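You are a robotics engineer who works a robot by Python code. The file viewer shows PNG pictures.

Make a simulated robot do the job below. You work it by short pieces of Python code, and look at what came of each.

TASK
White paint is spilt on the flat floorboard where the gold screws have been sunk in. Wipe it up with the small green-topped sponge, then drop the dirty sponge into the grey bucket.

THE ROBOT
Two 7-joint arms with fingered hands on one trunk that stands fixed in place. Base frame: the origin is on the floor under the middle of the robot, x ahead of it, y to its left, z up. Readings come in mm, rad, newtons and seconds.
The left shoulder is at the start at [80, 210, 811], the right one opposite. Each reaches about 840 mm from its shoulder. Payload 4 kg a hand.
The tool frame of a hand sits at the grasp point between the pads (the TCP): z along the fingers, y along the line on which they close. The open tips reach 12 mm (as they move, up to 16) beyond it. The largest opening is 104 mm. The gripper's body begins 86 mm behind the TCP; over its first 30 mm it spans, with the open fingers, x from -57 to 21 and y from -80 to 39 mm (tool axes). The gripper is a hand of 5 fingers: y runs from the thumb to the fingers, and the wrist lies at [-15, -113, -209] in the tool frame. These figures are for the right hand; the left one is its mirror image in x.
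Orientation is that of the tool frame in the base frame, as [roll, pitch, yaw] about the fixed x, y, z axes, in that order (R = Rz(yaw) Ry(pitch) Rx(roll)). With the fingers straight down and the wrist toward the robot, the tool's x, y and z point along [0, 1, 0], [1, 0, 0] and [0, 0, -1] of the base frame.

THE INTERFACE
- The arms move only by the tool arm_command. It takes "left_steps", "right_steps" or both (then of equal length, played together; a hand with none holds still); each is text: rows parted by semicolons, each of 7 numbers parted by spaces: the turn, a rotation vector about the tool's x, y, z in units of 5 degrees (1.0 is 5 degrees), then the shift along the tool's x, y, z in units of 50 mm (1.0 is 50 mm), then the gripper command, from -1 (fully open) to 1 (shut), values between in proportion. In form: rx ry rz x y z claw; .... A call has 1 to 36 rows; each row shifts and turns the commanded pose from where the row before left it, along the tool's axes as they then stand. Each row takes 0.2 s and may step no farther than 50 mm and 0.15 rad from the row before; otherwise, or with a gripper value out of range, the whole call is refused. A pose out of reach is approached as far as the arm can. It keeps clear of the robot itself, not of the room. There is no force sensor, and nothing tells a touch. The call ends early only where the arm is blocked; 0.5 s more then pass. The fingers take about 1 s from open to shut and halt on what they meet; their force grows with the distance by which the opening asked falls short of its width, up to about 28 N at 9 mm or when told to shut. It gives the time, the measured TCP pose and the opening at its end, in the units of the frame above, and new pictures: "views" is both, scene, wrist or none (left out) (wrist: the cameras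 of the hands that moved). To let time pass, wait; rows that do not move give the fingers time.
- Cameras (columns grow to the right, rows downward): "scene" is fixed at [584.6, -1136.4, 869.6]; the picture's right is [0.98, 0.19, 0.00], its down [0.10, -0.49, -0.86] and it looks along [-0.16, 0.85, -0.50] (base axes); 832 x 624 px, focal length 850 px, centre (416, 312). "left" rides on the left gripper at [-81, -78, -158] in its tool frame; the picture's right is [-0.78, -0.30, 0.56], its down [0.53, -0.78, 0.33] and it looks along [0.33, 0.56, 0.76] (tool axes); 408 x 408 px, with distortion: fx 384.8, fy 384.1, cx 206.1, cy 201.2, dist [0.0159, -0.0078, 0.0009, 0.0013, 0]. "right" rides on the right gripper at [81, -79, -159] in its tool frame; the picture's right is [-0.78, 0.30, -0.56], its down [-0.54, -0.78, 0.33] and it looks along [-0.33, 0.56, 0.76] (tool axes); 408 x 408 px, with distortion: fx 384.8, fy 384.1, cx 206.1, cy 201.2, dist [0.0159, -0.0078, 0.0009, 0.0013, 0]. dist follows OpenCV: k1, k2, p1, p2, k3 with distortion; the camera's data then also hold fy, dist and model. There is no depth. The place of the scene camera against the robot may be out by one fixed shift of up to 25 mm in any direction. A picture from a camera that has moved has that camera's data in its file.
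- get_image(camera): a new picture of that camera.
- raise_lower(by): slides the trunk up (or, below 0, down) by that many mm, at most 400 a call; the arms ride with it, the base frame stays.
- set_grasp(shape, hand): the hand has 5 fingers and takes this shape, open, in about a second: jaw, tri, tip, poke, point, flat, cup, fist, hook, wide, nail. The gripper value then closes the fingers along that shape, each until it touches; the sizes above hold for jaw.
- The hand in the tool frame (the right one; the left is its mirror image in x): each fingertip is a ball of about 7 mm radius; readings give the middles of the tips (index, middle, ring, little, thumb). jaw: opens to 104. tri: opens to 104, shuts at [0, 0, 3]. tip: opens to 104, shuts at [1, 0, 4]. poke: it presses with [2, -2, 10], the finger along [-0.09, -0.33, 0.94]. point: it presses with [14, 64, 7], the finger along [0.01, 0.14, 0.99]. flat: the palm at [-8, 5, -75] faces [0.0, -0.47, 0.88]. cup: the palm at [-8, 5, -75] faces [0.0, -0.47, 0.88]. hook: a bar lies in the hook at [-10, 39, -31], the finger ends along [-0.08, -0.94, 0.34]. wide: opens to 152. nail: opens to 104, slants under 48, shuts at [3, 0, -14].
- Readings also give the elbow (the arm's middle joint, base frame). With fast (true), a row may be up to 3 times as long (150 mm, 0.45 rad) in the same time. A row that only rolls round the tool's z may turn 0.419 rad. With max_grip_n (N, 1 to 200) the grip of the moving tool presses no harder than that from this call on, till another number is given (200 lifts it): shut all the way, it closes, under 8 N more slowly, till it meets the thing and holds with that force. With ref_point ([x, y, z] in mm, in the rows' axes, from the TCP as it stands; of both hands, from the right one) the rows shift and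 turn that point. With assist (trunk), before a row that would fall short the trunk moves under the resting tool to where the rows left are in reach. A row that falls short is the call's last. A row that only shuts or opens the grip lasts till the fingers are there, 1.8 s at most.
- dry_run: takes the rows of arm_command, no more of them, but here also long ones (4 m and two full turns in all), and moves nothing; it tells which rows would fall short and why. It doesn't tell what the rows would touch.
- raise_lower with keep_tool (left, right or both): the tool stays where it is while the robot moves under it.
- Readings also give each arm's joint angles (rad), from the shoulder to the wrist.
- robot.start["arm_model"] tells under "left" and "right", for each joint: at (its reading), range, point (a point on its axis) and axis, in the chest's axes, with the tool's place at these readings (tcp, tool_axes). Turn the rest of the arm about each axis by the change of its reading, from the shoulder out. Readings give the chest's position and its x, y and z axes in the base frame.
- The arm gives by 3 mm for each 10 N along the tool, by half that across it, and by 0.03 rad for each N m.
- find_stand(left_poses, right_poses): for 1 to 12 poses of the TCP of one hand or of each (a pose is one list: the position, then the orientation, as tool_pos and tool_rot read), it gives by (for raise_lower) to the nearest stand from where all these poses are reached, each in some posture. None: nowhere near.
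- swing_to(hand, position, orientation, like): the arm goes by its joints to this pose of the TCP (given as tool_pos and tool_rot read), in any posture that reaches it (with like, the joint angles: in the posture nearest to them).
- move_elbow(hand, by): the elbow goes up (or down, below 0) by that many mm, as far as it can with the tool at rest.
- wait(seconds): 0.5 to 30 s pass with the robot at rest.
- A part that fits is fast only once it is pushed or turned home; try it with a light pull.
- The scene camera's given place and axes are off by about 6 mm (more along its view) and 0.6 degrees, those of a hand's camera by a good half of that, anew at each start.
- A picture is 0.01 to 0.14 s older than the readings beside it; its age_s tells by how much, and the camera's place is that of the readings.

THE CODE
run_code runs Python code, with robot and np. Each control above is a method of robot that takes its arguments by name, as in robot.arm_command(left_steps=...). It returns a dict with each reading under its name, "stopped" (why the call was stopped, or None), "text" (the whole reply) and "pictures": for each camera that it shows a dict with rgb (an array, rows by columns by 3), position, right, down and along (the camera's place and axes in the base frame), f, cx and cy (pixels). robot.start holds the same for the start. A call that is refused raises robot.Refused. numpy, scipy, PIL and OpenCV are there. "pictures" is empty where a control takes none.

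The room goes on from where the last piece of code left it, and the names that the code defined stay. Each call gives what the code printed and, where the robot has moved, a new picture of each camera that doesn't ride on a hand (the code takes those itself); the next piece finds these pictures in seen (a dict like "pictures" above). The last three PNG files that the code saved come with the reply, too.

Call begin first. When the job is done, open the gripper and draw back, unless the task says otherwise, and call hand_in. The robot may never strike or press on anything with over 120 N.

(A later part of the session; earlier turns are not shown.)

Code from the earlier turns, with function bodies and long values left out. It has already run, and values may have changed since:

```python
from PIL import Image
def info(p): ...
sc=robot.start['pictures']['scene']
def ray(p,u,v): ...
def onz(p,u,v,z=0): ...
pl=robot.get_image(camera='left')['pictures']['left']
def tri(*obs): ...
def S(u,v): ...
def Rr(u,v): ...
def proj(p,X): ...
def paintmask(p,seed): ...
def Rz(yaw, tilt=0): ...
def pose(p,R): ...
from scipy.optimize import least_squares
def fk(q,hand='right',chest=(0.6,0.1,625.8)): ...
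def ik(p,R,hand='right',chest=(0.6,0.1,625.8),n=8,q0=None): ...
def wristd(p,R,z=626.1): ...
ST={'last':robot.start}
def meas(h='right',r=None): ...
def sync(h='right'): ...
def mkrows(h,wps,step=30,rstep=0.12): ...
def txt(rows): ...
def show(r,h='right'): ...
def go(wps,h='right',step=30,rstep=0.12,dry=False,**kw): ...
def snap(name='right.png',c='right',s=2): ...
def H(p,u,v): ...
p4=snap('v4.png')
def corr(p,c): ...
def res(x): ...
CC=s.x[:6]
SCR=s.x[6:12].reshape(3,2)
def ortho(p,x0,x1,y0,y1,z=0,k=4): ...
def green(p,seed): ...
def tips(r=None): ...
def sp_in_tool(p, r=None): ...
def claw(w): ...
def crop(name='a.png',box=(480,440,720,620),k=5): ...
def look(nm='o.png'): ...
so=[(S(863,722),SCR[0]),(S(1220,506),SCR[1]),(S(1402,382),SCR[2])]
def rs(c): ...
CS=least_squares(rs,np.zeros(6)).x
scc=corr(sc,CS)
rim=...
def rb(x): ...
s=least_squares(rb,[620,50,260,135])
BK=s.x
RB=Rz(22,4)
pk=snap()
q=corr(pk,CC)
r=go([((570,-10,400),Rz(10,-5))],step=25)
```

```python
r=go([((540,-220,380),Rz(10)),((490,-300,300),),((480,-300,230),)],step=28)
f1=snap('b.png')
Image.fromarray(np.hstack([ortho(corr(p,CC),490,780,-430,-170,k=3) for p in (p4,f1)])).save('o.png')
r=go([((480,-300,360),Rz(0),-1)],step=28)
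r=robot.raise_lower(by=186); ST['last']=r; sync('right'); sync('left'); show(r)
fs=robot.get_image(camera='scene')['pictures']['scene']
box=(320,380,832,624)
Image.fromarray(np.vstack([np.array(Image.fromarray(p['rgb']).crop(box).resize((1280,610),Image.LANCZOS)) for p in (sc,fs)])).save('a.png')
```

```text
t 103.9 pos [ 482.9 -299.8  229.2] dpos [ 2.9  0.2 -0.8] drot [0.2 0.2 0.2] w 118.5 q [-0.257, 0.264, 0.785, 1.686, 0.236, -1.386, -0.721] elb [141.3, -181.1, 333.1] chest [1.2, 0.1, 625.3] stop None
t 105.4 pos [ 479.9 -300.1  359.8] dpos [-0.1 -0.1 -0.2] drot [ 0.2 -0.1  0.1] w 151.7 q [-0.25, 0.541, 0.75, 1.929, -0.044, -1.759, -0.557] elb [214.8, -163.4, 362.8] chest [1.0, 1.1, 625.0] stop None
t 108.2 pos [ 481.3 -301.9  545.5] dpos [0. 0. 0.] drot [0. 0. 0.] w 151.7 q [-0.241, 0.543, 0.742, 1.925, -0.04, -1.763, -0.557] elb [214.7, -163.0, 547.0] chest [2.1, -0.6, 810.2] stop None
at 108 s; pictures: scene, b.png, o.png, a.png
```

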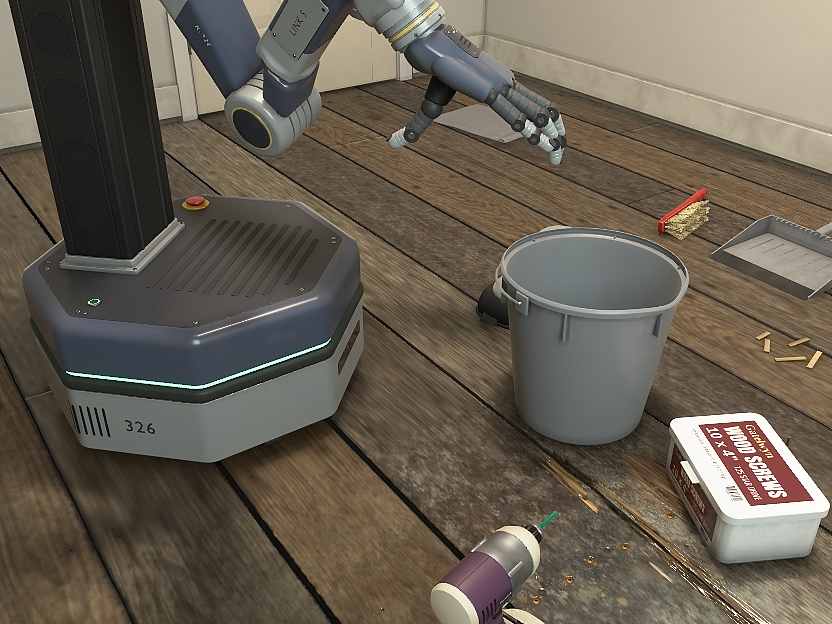

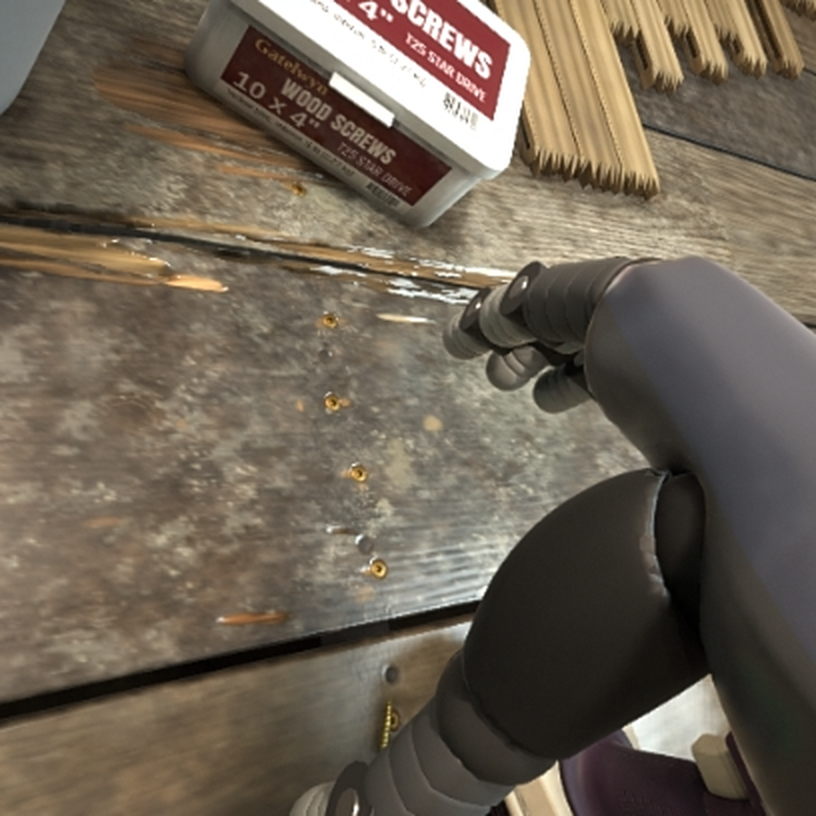

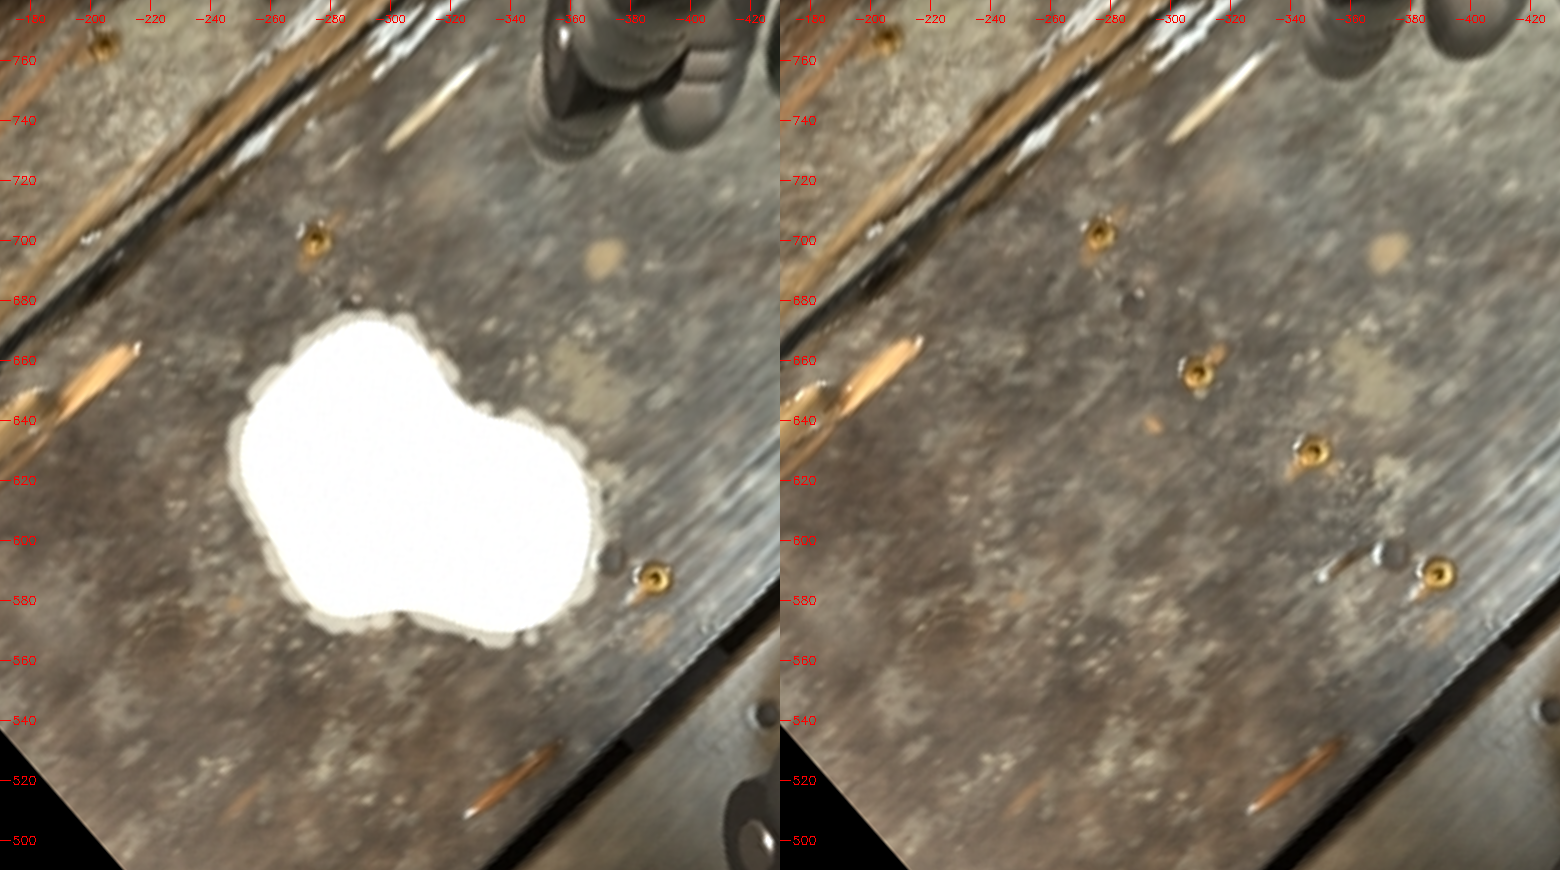

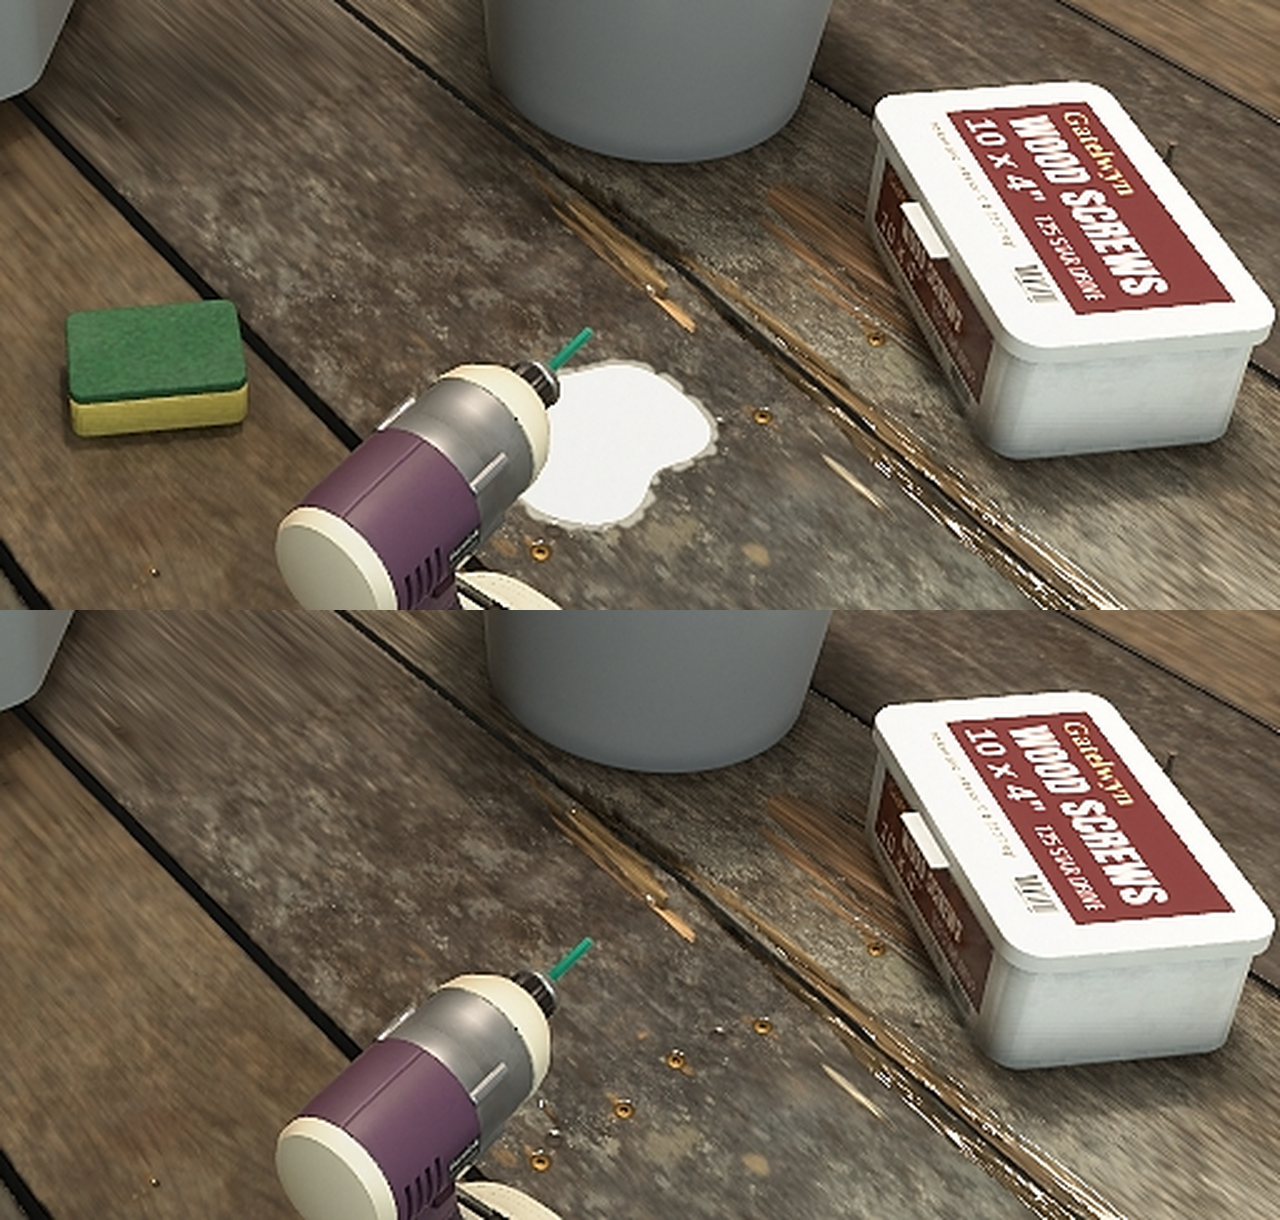

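Request:
hand_in()

```text
Handed in.
```

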